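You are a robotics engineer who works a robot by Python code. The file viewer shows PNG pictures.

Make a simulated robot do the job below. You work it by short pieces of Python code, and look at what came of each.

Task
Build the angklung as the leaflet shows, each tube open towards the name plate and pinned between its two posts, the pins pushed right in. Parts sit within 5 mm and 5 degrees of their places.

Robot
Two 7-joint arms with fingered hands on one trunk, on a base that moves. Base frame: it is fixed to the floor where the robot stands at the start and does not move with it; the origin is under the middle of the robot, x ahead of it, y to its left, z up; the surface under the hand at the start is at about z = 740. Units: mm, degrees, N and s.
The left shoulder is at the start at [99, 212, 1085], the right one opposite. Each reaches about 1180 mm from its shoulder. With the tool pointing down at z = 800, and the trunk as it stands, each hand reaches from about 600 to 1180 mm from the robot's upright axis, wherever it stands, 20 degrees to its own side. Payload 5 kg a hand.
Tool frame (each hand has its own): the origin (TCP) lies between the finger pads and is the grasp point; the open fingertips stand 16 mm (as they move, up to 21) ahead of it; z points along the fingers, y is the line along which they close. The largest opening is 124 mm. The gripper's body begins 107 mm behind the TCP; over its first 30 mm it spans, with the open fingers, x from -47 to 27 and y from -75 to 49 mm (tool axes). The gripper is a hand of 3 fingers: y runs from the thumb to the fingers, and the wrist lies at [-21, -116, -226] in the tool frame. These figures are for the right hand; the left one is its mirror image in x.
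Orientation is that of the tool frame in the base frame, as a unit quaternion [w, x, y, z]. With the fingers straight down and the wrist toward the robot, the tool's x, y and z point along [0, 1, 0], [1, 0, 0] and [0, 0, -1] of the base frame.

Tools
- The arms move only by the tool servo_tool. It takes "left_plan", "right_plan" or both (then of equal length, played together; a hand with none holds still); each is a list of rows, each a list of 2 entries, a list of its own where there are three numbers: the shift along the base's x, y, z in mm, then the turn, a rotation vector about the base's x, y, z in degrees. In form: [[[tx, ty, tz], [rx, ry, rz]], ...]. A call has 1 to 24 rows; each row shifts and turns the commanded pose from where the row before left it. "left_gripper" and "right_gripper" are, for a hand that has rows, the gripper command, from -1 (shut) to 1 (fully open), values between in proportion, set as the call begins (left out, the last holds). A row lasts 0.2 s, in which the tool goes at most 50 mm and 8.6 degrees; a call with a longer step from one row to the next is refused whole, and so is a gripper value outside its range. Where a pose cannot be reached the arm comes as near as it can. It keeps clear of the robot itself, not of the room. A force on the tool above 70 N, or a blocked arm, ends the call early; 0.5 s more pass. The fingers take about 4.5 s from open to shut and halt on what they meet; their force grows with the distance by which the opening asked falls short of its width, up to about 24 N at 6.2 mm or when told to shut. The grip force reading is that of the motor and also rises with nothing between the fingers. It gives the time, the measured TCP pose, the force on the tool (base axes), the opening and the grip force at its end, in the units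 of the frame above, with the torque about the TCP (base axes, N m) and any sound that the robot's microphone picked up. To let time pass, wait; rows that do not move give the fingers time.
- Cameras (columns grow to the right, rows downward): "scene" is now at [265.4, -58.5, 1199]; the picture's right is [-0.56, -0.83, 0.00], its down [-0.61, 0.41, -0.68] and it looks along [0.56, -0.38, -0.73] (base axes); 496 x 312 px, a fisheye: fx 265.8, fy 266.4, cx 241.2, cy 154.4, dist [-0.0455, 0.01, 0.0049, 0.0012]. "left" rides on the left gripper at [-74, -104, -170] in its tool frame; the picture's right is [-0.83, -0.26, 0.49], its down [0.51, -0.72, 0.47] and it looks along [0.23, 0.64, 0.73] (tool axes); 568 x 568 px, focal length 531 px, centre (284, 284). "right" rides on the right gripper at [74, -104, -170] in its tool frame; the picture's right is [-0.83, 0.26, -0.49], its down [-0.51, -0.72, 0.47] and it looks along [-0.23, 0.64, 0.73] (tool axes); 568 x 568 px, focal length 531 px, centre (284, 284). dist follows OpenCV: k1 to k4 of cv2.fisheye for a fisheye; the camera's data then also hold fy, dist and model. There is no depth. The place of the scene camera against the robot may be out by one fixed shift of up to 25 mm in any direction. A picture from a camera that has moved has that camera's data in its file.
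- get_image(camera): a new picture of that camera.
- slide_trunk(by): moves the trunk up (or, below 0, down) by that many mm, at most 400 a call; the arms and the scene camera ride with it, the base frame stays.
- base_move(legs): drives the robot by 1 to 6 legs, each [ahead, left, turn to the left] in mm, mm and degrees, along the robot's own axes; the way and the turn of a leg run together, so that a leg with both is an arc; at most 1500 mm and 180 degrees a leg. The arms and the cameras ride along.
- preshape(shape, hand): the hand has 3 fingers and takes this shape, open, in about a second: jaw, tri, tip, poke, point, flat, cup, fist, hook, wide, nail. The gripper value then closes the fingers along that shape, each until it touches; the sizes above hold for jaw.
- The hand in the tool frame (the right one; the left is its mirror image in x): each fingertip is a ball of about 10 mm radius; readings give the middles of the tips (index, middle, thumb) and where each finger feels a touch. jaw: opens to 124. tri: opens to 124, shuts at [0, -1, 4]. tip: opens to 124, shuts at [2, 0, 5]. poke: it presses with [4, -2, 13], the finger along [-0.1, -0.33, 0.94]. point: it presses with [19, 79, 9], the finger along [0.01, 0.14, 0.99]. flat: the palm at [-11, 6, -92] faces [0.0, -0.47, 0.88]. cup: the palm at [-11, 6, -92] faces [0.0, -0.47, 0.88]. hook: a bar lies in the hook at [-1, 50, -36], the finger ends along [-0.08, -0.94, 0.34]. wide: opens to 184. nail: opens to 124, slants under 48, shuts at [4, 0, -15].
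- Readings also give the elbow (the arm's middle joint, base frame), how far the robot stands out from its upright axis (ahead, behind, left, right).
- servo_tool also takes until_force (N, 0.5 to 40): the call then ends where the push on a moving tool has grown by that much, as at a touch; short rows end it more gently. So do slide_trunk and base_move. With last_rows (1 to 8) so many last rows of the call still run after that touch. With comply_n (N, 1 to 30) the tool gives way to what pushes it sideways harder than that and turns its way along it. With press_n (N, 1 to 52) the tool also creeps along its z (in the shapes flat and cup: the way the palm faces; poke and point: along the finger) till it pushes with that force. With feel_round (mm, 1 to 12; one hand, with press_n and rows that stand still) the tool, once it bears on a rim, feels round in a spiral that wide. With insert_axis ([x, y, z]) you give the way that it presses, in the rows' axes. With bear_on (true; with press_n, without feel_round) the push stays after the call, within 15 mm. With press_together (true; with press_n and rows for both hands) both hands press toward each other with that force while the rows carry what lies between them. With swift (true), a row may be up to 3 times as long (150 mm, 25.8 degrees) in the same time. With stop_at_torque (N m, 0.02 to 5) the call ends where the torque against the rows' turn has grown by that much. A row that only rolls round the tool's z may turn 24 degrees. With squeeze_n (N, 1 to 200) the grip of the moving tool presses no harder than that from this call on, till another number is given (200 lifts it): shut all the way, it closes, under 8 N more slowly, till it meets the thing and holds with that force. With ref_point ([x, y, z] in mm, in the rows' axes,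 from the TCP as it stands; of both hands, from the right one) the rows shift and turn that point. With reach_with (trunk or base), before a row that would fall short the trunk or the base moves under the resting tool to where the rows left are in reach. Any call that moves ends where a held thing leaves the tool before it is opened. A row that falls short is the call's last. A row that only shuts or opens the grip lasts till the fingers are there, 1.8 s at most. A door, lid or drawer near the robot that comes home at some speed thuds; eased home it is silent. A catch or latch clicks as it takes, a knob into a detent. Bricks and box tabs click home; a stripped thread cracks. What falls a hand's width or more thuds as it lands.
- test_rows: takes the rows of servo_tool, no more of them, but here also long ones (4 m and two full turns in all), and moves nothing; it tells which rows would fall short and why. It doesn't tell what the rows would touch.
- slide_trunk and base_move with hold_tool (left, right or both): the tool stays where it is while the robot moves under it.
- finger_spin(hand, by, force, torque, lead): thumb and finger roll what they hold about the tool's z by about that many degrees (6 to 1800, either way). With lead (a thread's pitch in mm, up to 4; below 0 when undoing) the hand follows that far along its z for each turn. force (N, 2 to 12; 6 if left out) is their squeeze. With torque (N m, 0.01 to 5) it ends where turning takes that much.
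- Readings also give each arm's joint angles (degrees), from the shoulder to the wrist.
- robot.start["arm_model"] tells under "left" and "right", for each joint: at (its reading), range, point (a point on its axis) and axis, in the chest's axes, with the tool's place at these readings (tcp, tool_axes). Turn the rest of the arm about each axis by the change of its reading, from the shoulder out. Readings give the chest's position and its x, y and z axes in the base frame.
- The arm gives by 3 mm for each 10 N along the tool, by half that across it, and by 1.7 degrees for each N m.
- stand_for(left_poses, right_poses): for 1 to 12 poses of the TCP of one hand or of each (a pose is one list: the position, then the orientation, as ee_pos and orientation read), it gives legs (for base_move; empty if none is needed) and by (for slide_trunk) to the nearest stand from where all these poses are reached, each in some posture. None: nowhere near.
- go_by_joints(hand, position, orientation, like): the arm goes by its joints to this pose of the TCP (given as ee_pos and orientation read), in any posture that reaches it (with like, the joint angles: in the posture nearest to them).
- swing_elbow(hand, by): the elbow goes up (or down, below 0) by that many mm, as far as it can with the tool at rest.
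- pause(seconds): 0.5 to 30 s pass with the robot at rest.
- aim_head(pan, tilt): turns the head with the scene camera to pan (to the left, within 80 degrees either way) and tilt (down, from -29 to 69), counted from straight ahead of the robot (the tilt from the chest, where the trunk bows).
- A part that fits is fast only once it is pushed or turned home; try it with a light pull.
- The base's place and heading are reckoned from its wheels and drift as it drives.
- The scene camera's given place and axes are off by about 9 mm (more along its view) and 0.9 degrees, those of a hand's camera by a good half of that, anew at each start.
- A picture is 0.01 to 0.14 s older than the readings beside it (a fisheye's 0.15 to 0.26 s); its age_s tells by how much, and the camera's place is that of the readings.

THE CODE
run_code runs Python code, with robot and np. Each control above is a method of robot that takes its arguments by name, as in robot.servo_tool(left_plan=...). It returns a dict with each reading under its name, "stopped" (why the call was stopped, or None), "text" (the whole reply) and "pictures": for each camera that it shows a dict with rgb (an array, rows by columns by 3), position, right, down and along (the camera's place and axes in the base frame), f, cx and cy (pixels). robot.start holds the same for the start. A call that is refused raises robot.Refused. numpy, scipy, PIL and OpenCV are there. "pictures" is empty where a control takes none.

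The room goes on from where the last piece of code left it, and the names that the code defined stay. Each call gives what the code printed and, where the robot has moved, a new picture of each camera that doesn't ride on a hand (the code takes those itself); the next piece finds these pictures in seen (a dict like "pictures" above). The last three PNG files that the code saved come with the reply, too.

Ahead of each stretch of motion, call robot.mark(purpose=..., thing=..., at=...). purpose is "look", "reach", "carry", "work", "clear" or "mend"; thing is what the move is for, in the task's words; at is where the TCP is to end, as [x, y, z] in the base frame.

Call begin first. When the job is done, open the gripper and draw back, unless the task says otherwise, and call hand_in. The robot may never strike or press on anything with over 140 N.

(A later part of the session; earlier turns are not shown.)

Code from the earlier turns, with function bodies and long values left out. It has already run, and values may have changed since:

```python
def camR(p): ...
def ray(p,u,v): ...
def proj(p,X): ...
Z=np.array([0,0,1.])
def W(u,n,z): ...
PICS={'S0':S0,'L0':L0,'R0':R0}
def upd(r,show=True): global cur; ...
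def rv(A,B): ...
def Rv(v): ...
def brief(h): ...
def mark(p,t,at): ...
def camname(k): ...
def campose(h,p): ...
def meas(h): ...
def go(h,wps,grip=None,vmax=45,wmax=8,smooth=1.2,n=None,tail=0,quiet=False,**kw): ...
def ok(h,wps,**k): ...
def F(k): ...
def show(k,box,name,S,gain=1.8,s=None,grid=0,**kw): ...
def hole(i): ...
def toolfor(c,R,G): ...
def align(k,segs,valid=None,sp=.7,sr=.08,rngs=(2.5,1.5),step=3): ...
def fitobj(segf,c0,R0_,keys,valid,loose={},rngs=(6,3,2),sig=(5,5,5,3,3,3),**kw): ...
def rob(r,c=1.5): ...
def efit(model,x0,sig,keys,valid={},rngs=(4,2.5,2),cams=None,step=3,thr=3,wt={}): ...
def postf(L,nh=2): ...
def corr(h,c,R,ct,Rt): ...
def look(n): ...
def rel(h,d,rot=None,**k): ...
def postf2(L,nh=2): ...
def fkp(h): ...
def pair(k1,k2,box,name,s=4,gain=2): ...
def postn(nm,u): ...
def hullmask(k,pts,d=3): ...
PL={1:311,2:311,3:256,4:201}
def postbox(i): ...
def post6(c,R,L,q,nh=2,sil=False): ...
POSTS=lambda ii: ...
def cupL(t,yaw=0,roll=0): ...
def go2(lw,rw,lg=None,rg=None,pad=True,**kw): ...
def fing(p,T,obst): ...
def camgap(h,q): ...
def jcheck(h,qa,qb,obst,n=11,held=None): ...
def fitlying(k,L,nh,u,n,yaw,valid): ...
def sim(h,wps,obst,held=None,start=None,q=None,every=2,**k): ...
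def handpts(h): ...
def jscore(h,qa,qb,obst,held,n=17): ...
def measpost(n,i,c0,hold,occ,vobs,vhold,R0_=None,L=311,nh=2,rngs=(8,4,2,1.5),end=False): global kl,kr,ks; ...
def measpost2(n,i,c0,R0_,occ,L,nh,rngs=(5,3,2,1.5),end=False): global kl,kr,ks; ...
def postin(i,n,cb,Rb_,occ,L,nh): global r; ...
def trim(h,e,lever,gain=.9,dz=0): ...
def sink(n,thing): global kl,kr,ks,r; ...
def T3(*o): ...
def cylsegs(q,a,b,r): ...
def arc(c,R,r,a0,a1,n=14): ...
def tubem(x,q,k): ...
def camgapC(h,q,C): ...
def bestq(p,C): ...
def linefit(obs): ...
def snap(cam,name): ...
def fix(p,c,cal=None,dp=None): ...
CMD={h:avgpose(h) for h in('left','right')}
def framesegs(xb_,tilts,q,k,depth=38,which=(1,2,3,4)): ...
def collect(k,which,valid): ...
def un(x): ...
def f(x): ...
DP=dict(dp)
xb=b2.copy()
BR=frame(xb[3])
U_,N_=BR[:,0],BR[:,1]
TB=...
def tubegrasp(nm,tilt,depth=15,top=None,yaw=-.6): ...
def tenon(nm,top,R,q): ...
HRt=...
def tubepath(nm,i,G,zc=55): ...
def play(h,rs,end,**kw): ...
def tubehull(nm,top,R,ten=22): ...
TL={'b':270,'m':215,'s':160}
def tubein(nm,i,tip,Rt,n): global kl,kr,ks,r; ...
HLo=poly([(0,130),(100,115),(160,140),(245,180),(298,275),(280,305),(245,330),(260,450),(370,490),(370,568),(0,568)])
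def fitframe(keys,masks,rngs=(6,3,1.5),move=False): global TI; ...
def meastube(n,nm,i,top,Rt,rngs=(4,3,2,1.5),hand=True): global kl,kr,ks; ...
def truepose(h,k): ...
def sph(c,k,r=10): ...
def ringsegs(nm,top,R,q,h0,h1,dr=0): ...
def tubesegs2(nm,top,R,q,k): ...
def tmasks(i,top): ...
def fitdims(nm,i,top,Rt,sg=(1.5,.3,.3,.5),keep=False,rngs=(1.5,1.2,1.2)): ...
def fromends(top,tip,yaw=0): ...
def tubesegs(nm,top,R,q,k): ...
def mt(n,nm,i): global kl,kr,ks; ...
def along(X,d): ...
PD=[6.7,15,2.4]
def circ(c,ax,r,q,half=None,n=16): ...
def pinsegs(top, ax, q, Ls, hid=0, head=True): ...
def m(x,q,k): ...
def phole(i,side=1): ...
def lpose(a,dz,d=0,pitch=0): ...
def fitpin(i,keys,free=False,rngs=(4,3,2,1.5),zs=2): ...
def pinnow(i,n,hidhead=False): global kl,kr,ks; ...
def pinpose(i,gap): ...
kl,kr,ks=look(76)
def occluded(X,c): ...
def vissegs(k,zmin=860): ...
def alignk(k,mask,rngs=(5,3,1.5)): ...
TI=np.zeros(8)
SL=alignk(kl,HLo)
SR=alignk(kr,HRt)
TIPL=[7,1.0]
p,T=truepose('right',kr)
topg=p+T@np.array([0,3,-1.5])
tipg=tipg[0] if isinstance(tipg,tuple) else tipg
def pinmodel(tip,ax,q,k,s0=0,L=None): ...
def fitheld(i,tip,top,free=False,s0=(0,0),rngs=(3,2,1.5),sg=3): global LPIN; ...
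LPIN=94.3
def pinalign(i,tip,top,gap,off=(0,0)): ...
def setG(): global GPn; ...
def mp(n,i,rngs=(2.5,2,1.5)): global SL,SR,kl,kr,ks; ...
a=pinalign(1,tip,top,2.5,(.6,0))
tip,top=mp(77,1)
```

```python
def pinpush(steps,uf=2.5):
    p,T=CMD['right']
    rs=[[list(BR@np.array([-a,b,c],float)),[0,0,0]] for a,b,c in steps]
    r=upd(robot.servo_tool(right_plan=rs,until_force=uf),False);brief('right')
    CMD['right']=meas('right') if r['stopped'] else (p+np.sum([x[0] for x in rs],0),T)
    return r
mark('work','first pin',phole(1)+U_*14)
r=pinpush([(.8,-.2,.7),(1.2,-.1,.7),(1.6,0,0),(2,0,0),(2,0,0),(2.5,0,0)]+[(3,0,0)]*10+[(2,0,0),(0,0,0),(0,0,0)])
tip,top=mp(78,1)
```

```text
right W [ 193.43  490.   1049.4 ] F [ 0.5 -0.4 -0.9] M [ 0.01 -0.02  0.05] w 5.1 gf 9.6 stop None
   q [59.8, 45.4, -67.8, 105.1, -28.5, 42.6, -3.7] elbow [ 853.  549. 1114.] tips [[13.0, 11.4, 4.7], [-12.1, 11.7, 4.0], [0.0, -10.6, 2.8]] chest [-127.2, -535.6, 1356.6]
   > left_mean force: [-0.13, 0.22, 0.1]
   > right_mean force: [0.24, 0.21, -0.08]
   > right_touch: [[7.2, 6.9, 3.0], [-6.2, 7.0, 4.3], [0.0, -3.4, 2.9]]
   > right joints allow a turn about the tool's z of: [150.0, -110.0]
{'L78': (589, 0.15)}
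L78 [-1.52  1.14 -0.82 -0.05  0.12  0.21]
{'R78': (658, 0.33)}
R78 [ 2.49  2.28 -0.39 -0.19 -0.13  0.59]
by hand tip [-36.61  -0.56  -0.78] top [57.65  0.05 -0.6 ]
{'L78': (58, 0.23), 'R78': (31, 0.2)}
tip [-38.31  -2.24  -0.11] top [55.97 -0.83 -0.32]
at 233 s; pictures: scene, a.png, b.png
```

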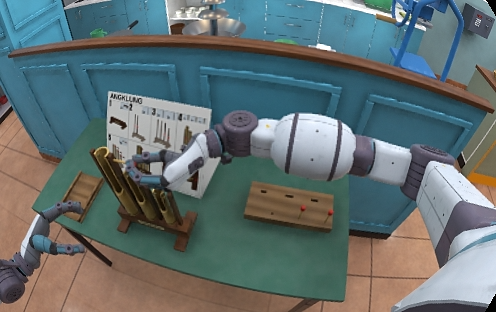

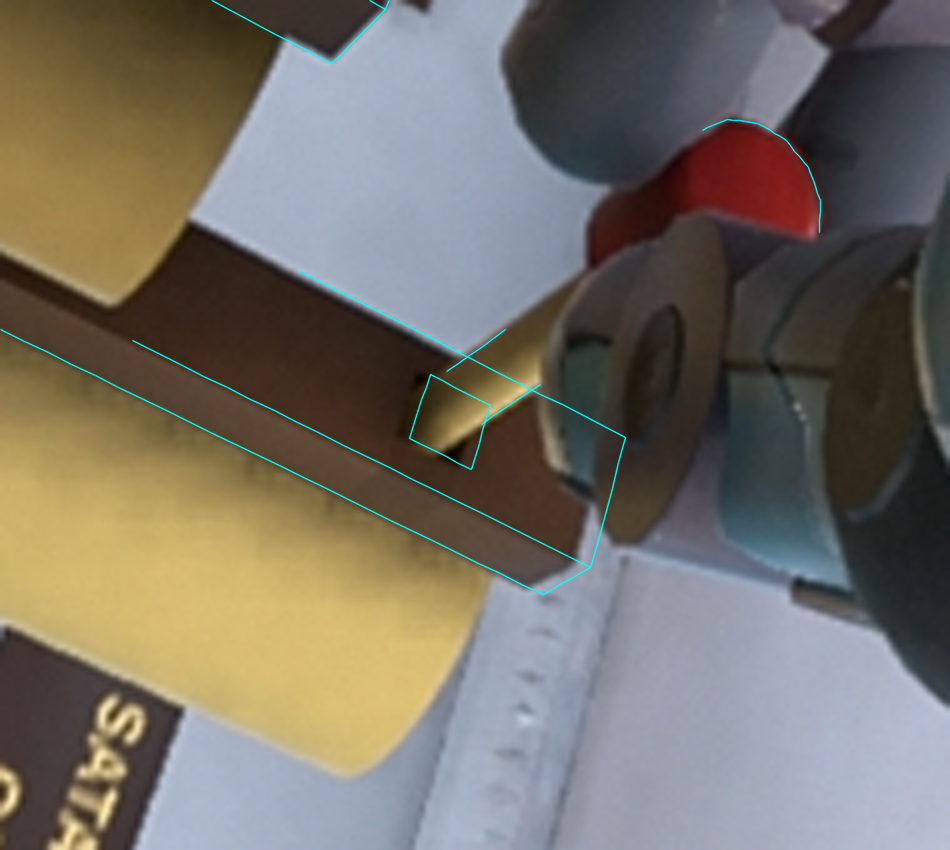

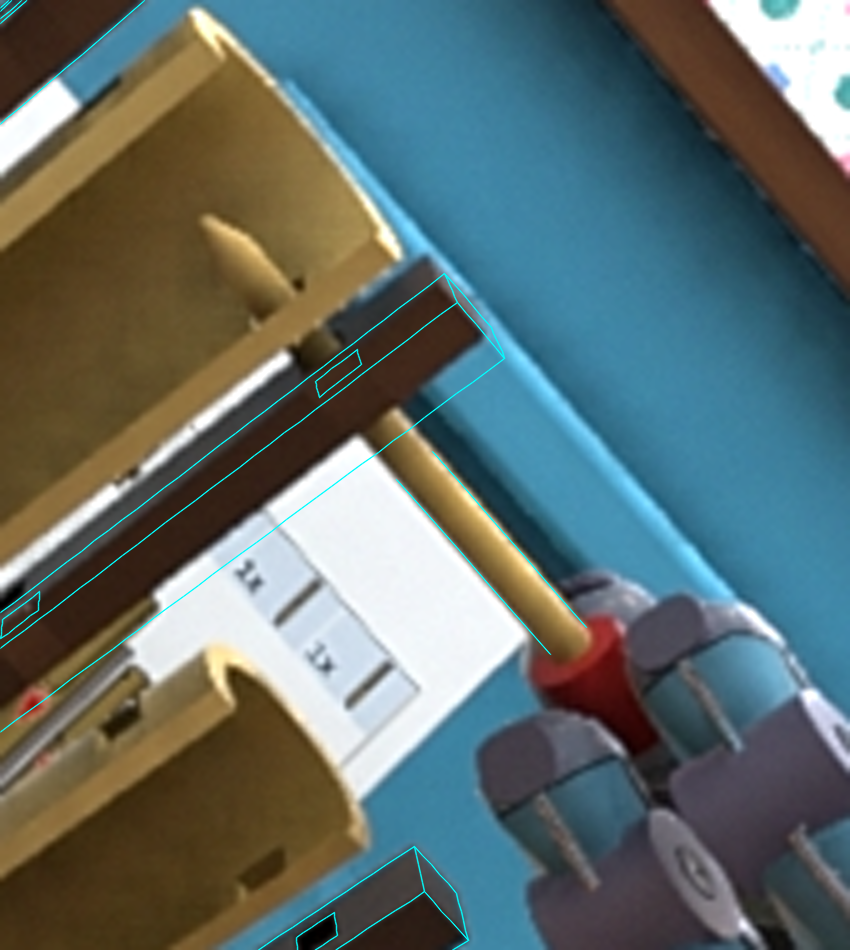

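```python
def postof(a):
    for i in(1,2,3,4):
        if np.hypot(*((a-hole(i))@BR)[:2])<10 and a[2]>796: return i
    return 0
def lean(a,i,t):
    if i==0: return a
    h=(a[2]-775)/(PL[i]-38+794.7-775);return a+U_*t[2*i-2]*h+N_*t[2*i-1]*h
LEAN=np.zeros(8);QL=F('L77')
def align2(masks,rngs=(5,3,1.5),sl=(2,.7)):
    global LEAN,SL,SR
    S={k:[(a,b,postof((a+b)/2)) for a,b in vissegs(k)] for k in(kl,kr)};q0={k:fix(PICS[k],camname(k)) for k in(kl,kr)}
    e0={kl:np.r_[QL['position']-q0[kl]['position'],rv(camR(q0[kl]),camR(QL))],kr:np.array([.3,2.3,-1.6,.16,.02,-.06])}
    def m(x,q,k):
        e=e0[k]+(x[8:14] if k==kl else x[14:20]);E=Rv(-e[3:]);c=q['position']
        return [(c+E@(lean(a,i,x)-c-e[:3]),c+E@(lean(b,i,x)-c-e[:3])) for a,b,i in S[k]]
    x,sd=efit(m,np.r_[LEAN,np.zeros(12)],list(sl)*4+[.3]*3+[.04]*3+[.9]*3+[.1]*3,[kl,kr],masks,rngs=rngs,cams=q0,step=3.5)
    LEAN=x[:8];DP[kl]=e0[kl]+x[8:14];DP[kr]=e0[kr]+x[14:20];print('lean',LEAN,'dL',x[8:14],'R',DP[kr])
    SL,SR=[[(lean(a,i,x),lean(b,i,x)) for a,b,i in S[k]] for k in(kl,kr)]
def mp(n,i,rngs=(2.5,2,1.5),ar=(5,3,1.5)):
    global kl,kr,ks
    if n is not None: kl,kr,ks=look(n)
    p,T=campose('right',PICS[kr]);a,b=p+T@GPn[0],p+T@GPn[1]
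    hull=[a+(b-a)*t+N_*y*4+Z*z*4 for t in(0,1) for y in(-1,1) for z in(-1,1)]
    hand=[p+T@np.array([x,y,z]) for x in(-28,28) for y in(-40,50) for z in(16,-60)]
    align2({kl:HLo&hullmask(kl,hull,3)&hullmask(kl,hand,3),kr:HRt&hullmask(kr,hull,3)},rngs=ar)
    p,T=truepose('right',kr);a,b=p+T@GPn[0],p+T@GPn[1]
    print('by hand tip',BR.T@(a-phole(i)),'top',BR.T@(b-phole(i)))
    d=-(BR.T@(a-phole(i)))[0]+LEAN[2*i]
    return fitheld(i,a,b,s0=(max(0,d+5),max(0,d+3)),rngs=rngs,sg=1)
LEAN[2]=-3.5
tip,top=mp(None,1)
# tip as seen by the left camera, cut with the frame's plane
d=np.ravel(ray(F(kl),0,0)) if False else None
c=proj(F(kl),phole(1)+U_*15)[0].astype(int)
show(kl,(400,160,500,260),'c.png',[(phole(1)-U_*80,phole(1)+U_*20)]+pinmodel(tip,(top-tip)/LPIN,F(kl),kl),gain=1.5,s=9)
```

```text
{'L78': (560, 0.11), 'R78': (491, 0.16)}
lean [-0.26  0.05 -4.18 -0.45 -0.47 -0.2   0.01  0.15] dL [-0.06 -0.08  0.1  -0.02 -0.02  0.02] R [ 0.16  2.67 -1.86  0.21  0.12 -0.07]
by hand tip [-37.23   0.62  -0.11] top [57.03  0.14 -0.45]
{'L78': (70, 0.23), 'R78': (39, 0.24)}
tip [-38.11  -0.43   0.04] top [56.19 -0.12 -0.55]
at 233 s; pictures: a.png, b.png, c.png
```

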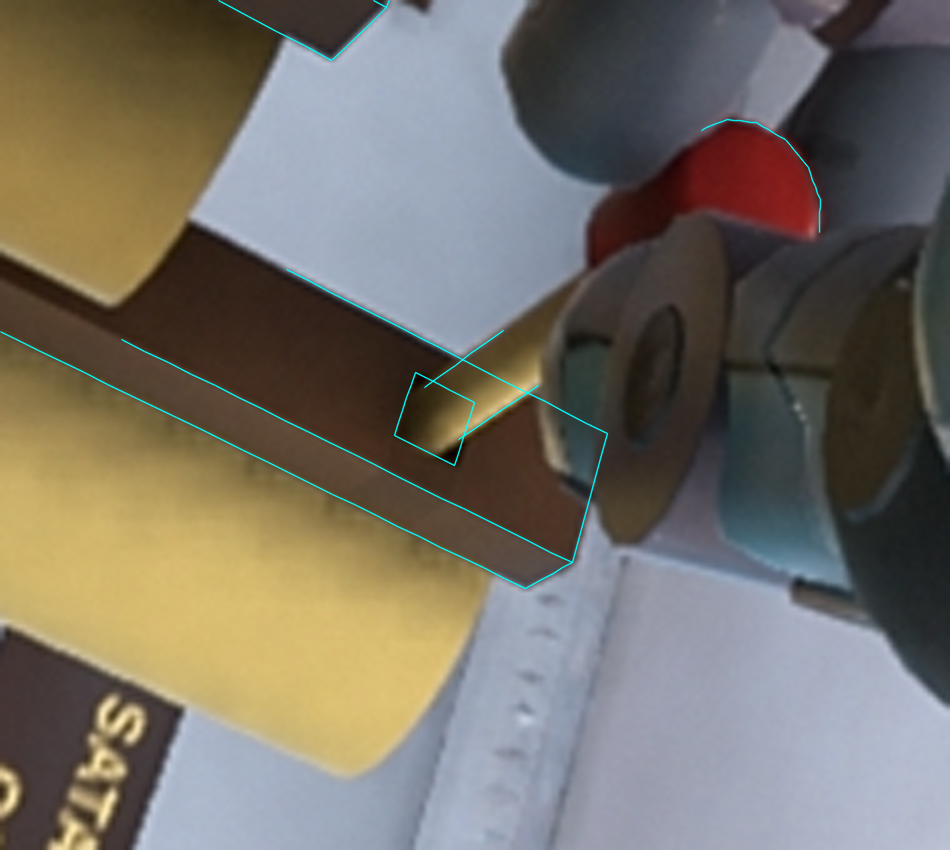

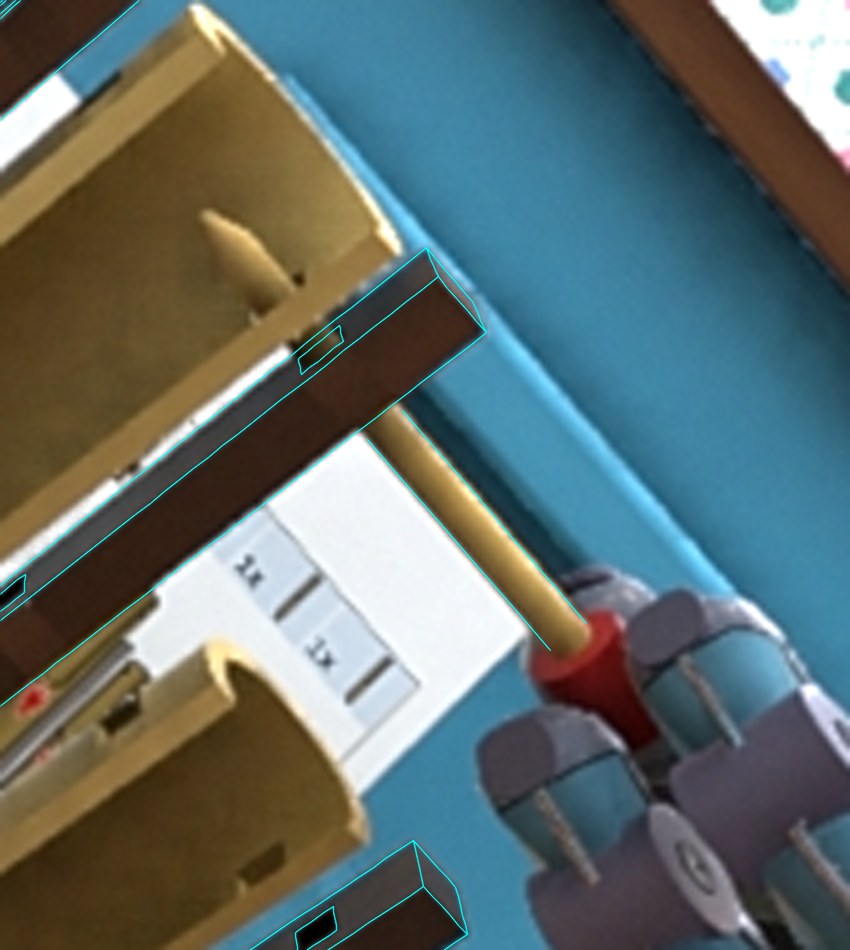

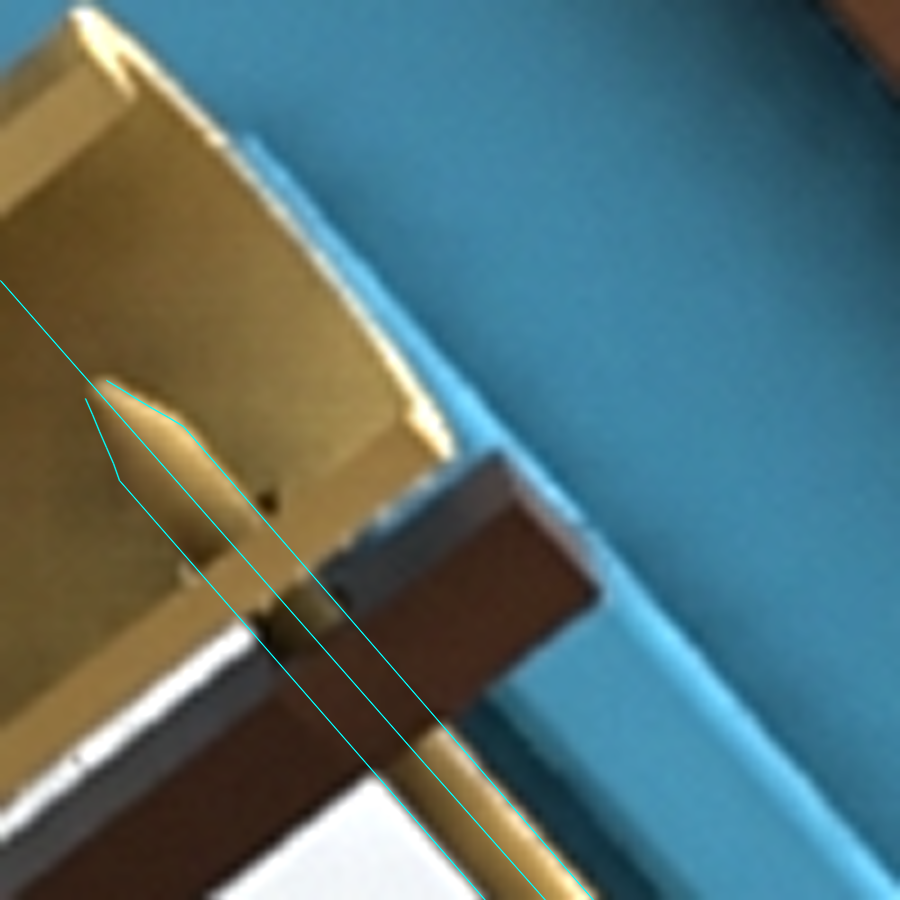

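```python
setG()
r=pinpush([(1.5,0,.1),(2.5,0,.1)]+[(3,0,0)]*10+[(2.5,0,0),(2,0,0),(1.5,0,0),(0,0,0),(0,0,0)])
tip,top=mp(79,1)
show(kl,(360,130,540,310),'c.png',[],gain=1.5,s=5)
```

```text
right W [ 152.32  492.25 1050.2 ] F [-0.4 -0.4  0.5] M [ 0.05 -0.01 -0.01] w 6.4 gf 9.9 stop None
   q [61.8, 40.9, -68.7, 101.4, -29.7, 41.9, -2.3] elbow [ 817.  552. 1106.] tips [[13.0, 11.4, 4.7], [-11.5, 9.6, 3.8], [0.8, -12.0, 2.3]] chest [-127.2, -535.6, 1356.6]
   > left_mean force: [0.15, 0.48, 0.48]
   > right_mean force: [0.63, 0.43, 0.17]
   > right_touch: [[7.1, 7.3, 3.9], [-6.1, 5.7, 5.1], [0.3, -3.0, 3.0]]
   > right joints allow a turn about the tool's z of: [150.0, -110.0]
{'L79': (493, 0.12), 'R79': (472, 0.22)}
lean [ 0.01 -0.16 -3.06  0.73 -0.42 -0.58 -0.69 -0.92] dL [-0.01 -0.49 -0.1   0.03 -0.01  0.02] R [ 0.87  1.32 -0.08  0.03 -0.01 -0.1 ]
by hand tip [-78.38   0.2    0.5 ] top [15.92  0.5   0.13]
{'L79': (0, None), 'R79': (17, 0.21)}
tip [-78.63   0.11   0.39] top [15.67  0.52  0.06]
at 237 s; pictures: scene, a.png, b.png, c.png
```

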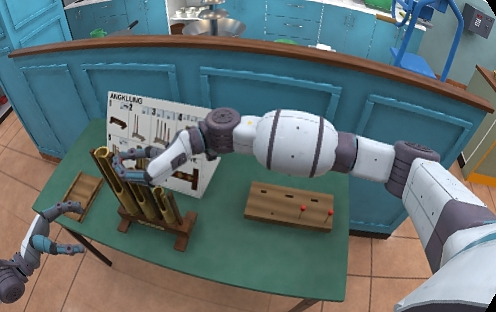

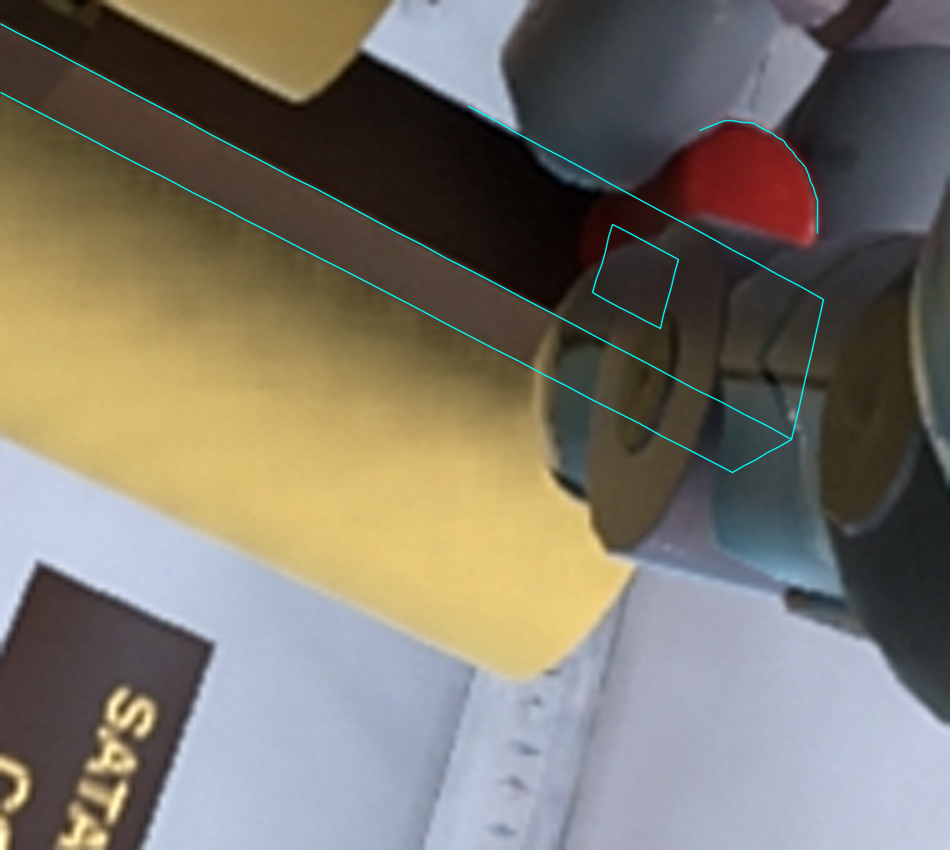

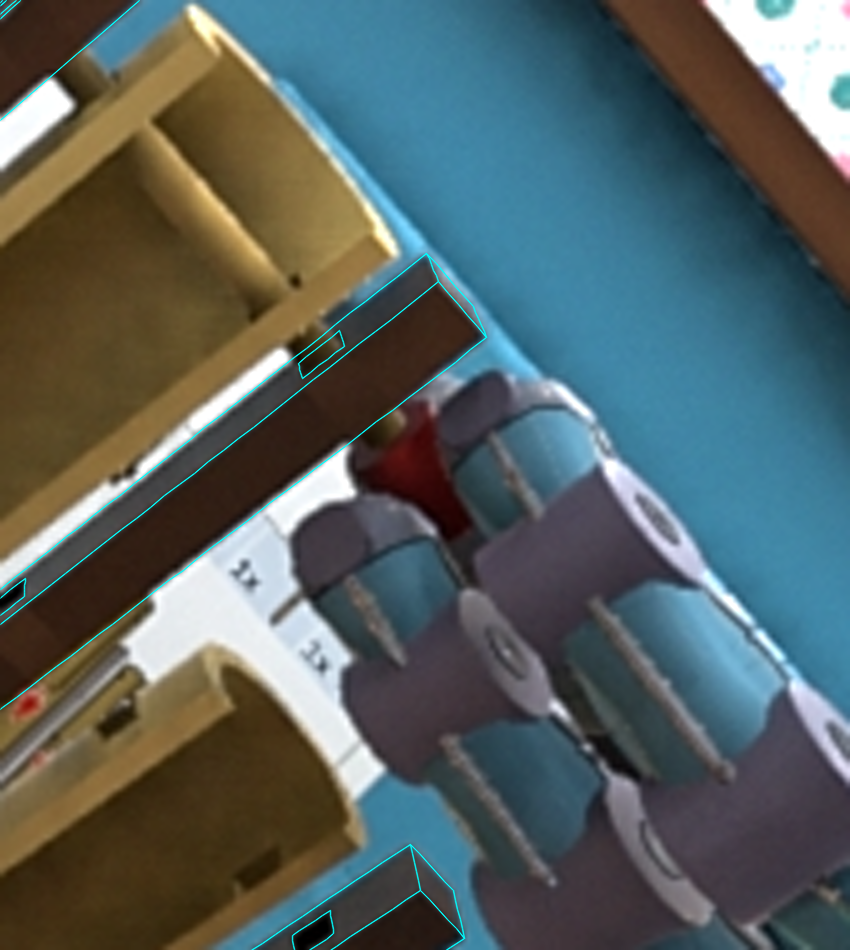

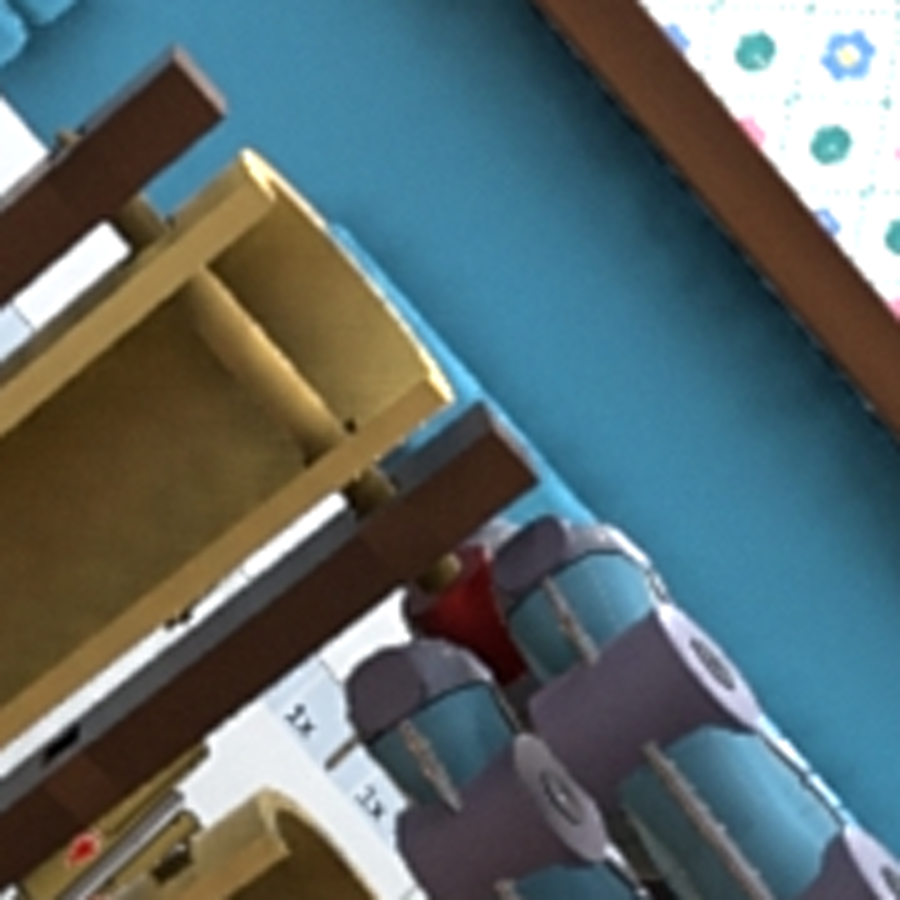

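```python
r=pinpush([(1,0,0),(1,0,0),(.8,0,0),(.6,0,0),(.5,0,0),(.4,0,0),(0,0,0),(0,0,0),(0,0,0)],uf=2)
tip,top=mp(80,1)
show(kl,(360,130,540,310),'c.png',[],gain=1.5,s=5)
```

```text
right W [ 151.99  491.95 1050.1 ] F [-0.4  1.   1. ] M [-0.    0.01  0.01] w 6.4 gf 10.3 stop stopped in row 2 (right hand): the force on the tool changed by as much as was asked; the commanded pose now lies on the row's line, as far along as the tool got
   q [61.8, 40.8, -68.7, 101.4, -29.7, 41.9, -2.3] elbow [ 815.  554. 1102.] tips [[13.0, 11.4, 4.7], [-11.5, 9.6, 3.8], [0.8, -12.0, 2.3]] chest [-127.2, -535.6, 1356.6]
   > right_touch: [[6.7, 7.3, 3.6], [-5.6, 5.8, 4.7], [-0.2, -3.0, 2.4]]
   > right joints allow a turn about the tool's z of: [150.0, -110.0]
   > stopped in row 2 (right hand): the force on the tool changed by as much as was asked; the commanded pose now lies on the row's line, as far along as the tool got
{'L80': (492, 0.13), 'R80': (473, 0.23)}
lean [-0.3  -0.36 -3.31  0.72 -0.25 -0.33 -0.76 -1.02] dL [-0.02 -0.55 -0.15  0.03 -0.    0.01] R [ 0.94  1.08 -0.02  0.01  0.   -0.09]
by hand tip [-78.63   0.11   0.36] top [15.67  0.42 -0.  ]
{'L80': (0, None), 'R80': (17, 0.18)}
tip [-78.87   0.07   0.26] top [15.43  0.49 -0.  ]
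at 238 s; pictures: scene, a.png, b.png, c.png
```

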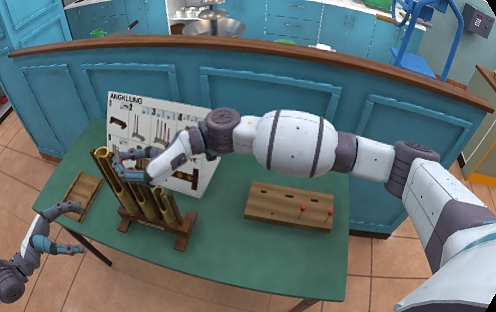

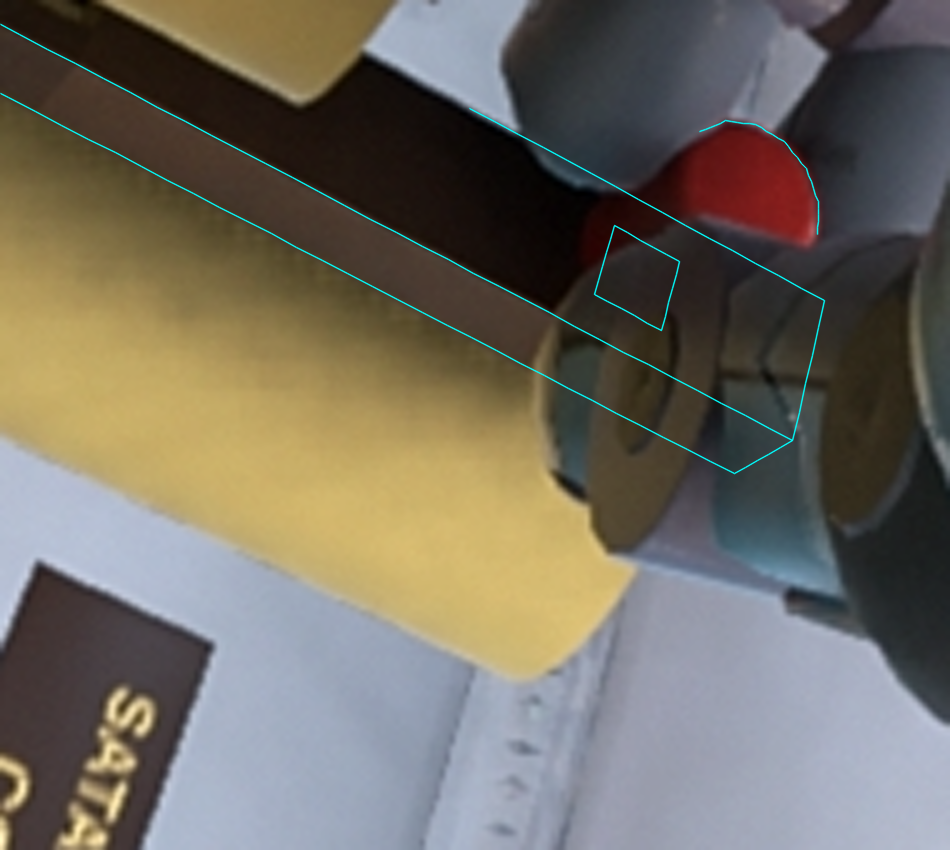

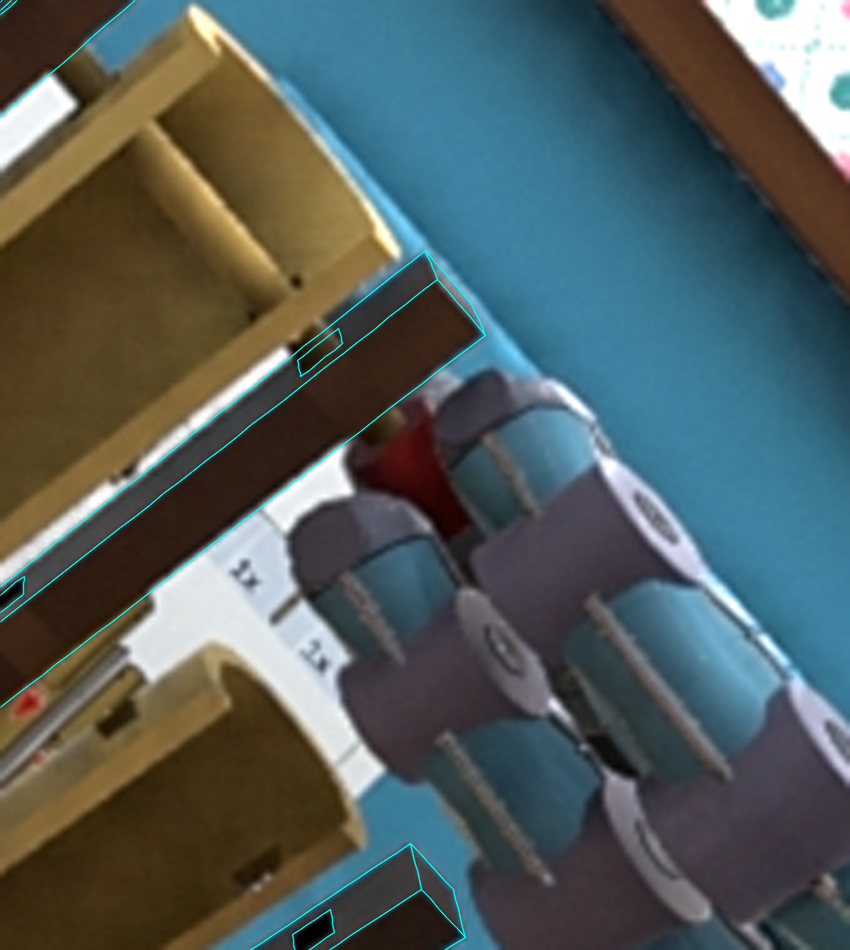

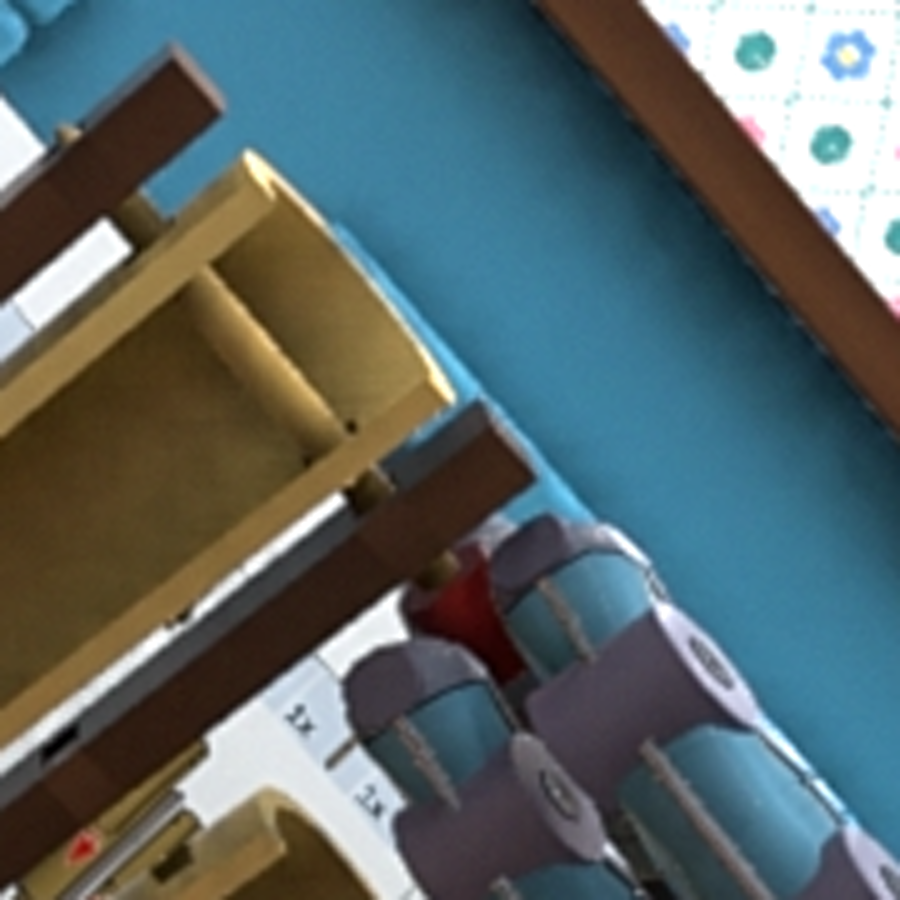

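```python
r=pinpush([(1,-.1,0),(1,-.1,0),(1,0,0),(.8,0,0),(.6,0,0),(.4,0,0),(0,0,0),(0,0,0),(0,0,0)],uf=3.5)
tip,top=mp(81,1)
show(kl,(360,130,540,310),'c.png',[],gain=1.5,s=5)
```

```text
right W [ 150.31  491.26 1050.1 ] F [0.7 0.6 1.5] M [-0.03  0.01  0.  ] w 6.5 gf 10.6 stop None
   q [61.9, 40.4, -68.9, 101.2, -29.9, 41.7, -2.1] elbow [ 811.  554. 1104.] tips [[11.5, 11.0, 3.4], [-11.5, 9.6, 3.8], [0.8, -12.0, 2.3]] chest [-127.3, -535.7, 1356.6]
   > left_mean force: [-0.15, -0.31, -0.04]
   > right_mean force: [0.03, -0.61, 1.31]
   > right_touch: [[7.4, 7.7, 3.9], [-6.1, 5.7, 5.1], [0.0, -4.5, 3.2]]
   > right joints allow a turn about the tool's z of: [150.0, -110.0]
{'L81': (480, 0.13), 'R81': (462, 0.24)}
lean [-3.8  -0.17 -4.49  0.23 -0.07  0.02 -0.72 -0.96] dL [ 0.   -0.7   0.02  0.03 -0.03  0.02] R [ 0.6   2.36 -0.9  -0.03  0.03 -0.08]
by hand tip [-82.09  -0.51   0.33] top [12.21 -0.17  0.01]
{'L81': (0, None), 'R81': (17, 0.21)}
tip [-82.28  -0.49   0.29] top [12.02 -0.01  0.11]
at 240 s; pictures: scene, a.png, b.png, c.png
```

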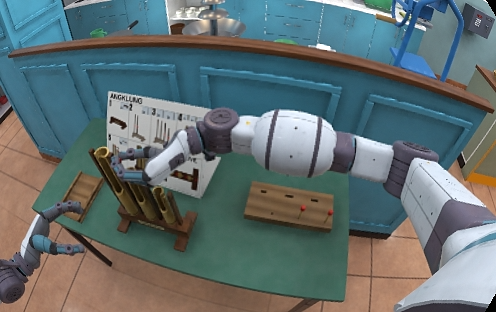

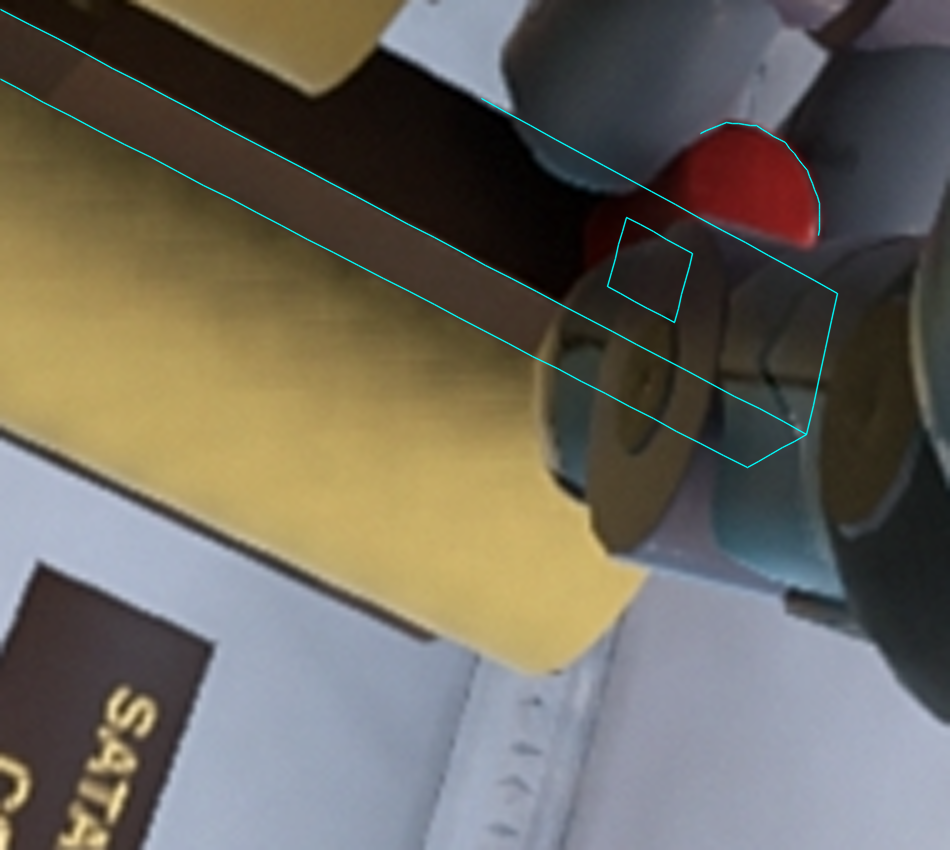

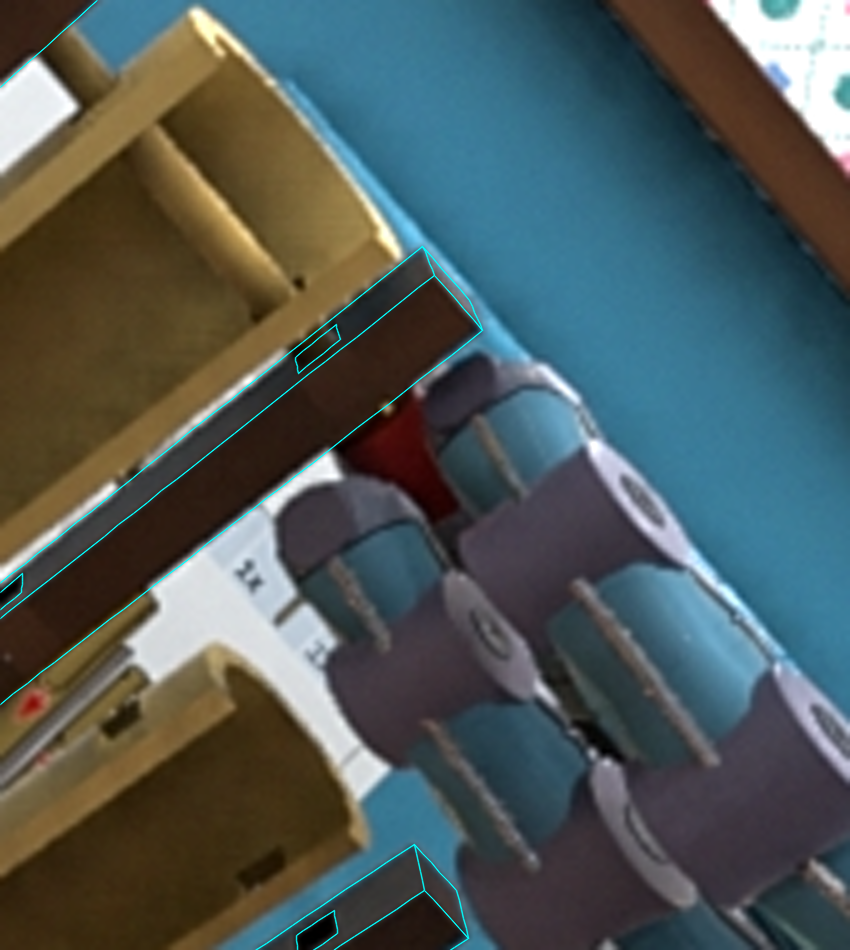

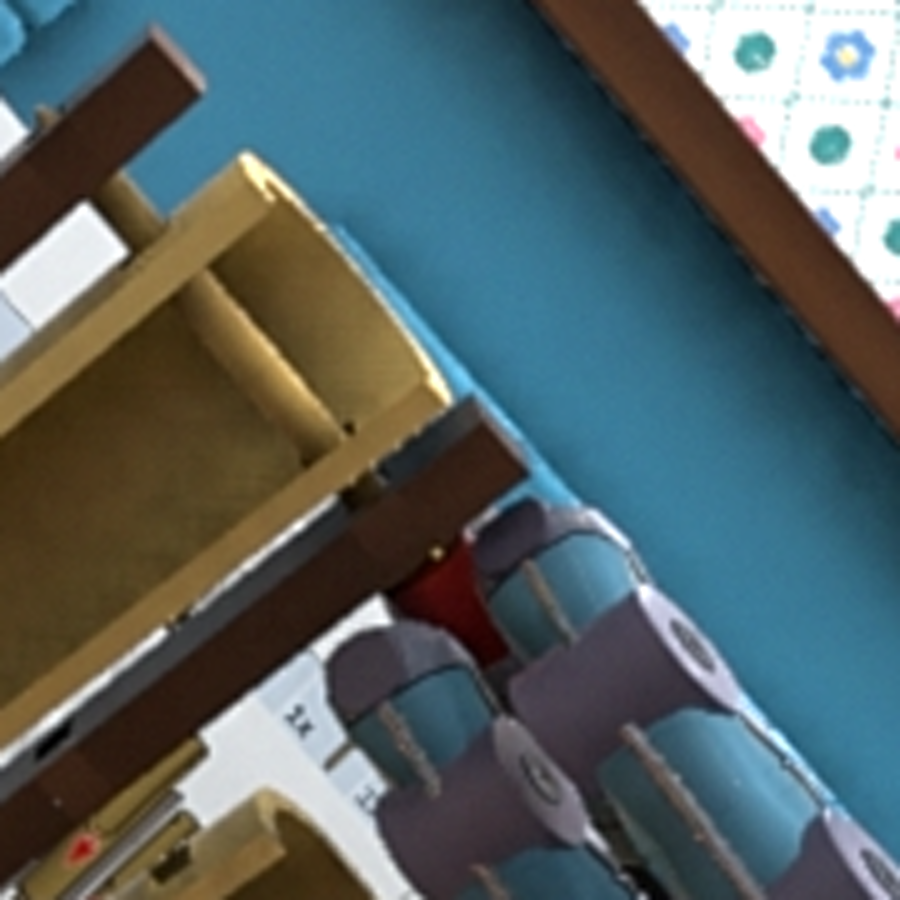

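```python
r=pinpush([(.8,0,.2),(.7,0,.2),(.5,0,0),(.3,0,0),(0,0,0),(0,0,0),(0,0,0)],uf=3.5)
tip,top=mp(82,1)
show(kl,(360,130,540,310),'c.png',[],gain=1.8,s=5)
```

```text
right W [ 146.95  491.75 1050.1 ] F [ 1.5  0.2 -0.3] M [ 0.03 -0.02  0.02] w 6.5 gf 9.6 stop None
   q [62.1, 40.1, -68.9, 100.9, -30.0, 41.6, -2.0] elbow [ 809.  556. 1105.] tips [[11.5, 11.0, 3.4], [-11.5, 9.6, 3.8], [0.8, -12.0, 2.3]] chest [-127.2, -535.7, 1356.6]
   > left_mean force: [-0.22, -0.16, 0.19]
   > right_mean force: [-0.48, -0.93, 0.12]
   > right_touch: [[7.3, 7.6, 4.3], [-6.2, 6.1, 4.7], [0.0, -2.6, 3.3]]
   > right joints allow a turn about the tool's z of: [150.0, -110.0]
{'L82': (494, 0.12), 'R82': (440, 0.24)}
lean [ 0.32 -0.25 -5.    0.86 -0.11  0.17 -0.91 -1.15] dL [-0.04 -0.47  0.05  0.02 -0.02  0.02] R [ 0.78  2.54 -0.97 -0.01 -0.06 -0.09]
by hand tip [-84.87  -0.35   0.43] top [9.43 0.11 0.23]
{'L82': (0, None), 'R82': (17, 0.21)}
tip [-85.06  -0.39   0.37] top [9.23 0.17 0.31]
at 241 s; pictures: scene, a.png, b.png, c.png
```

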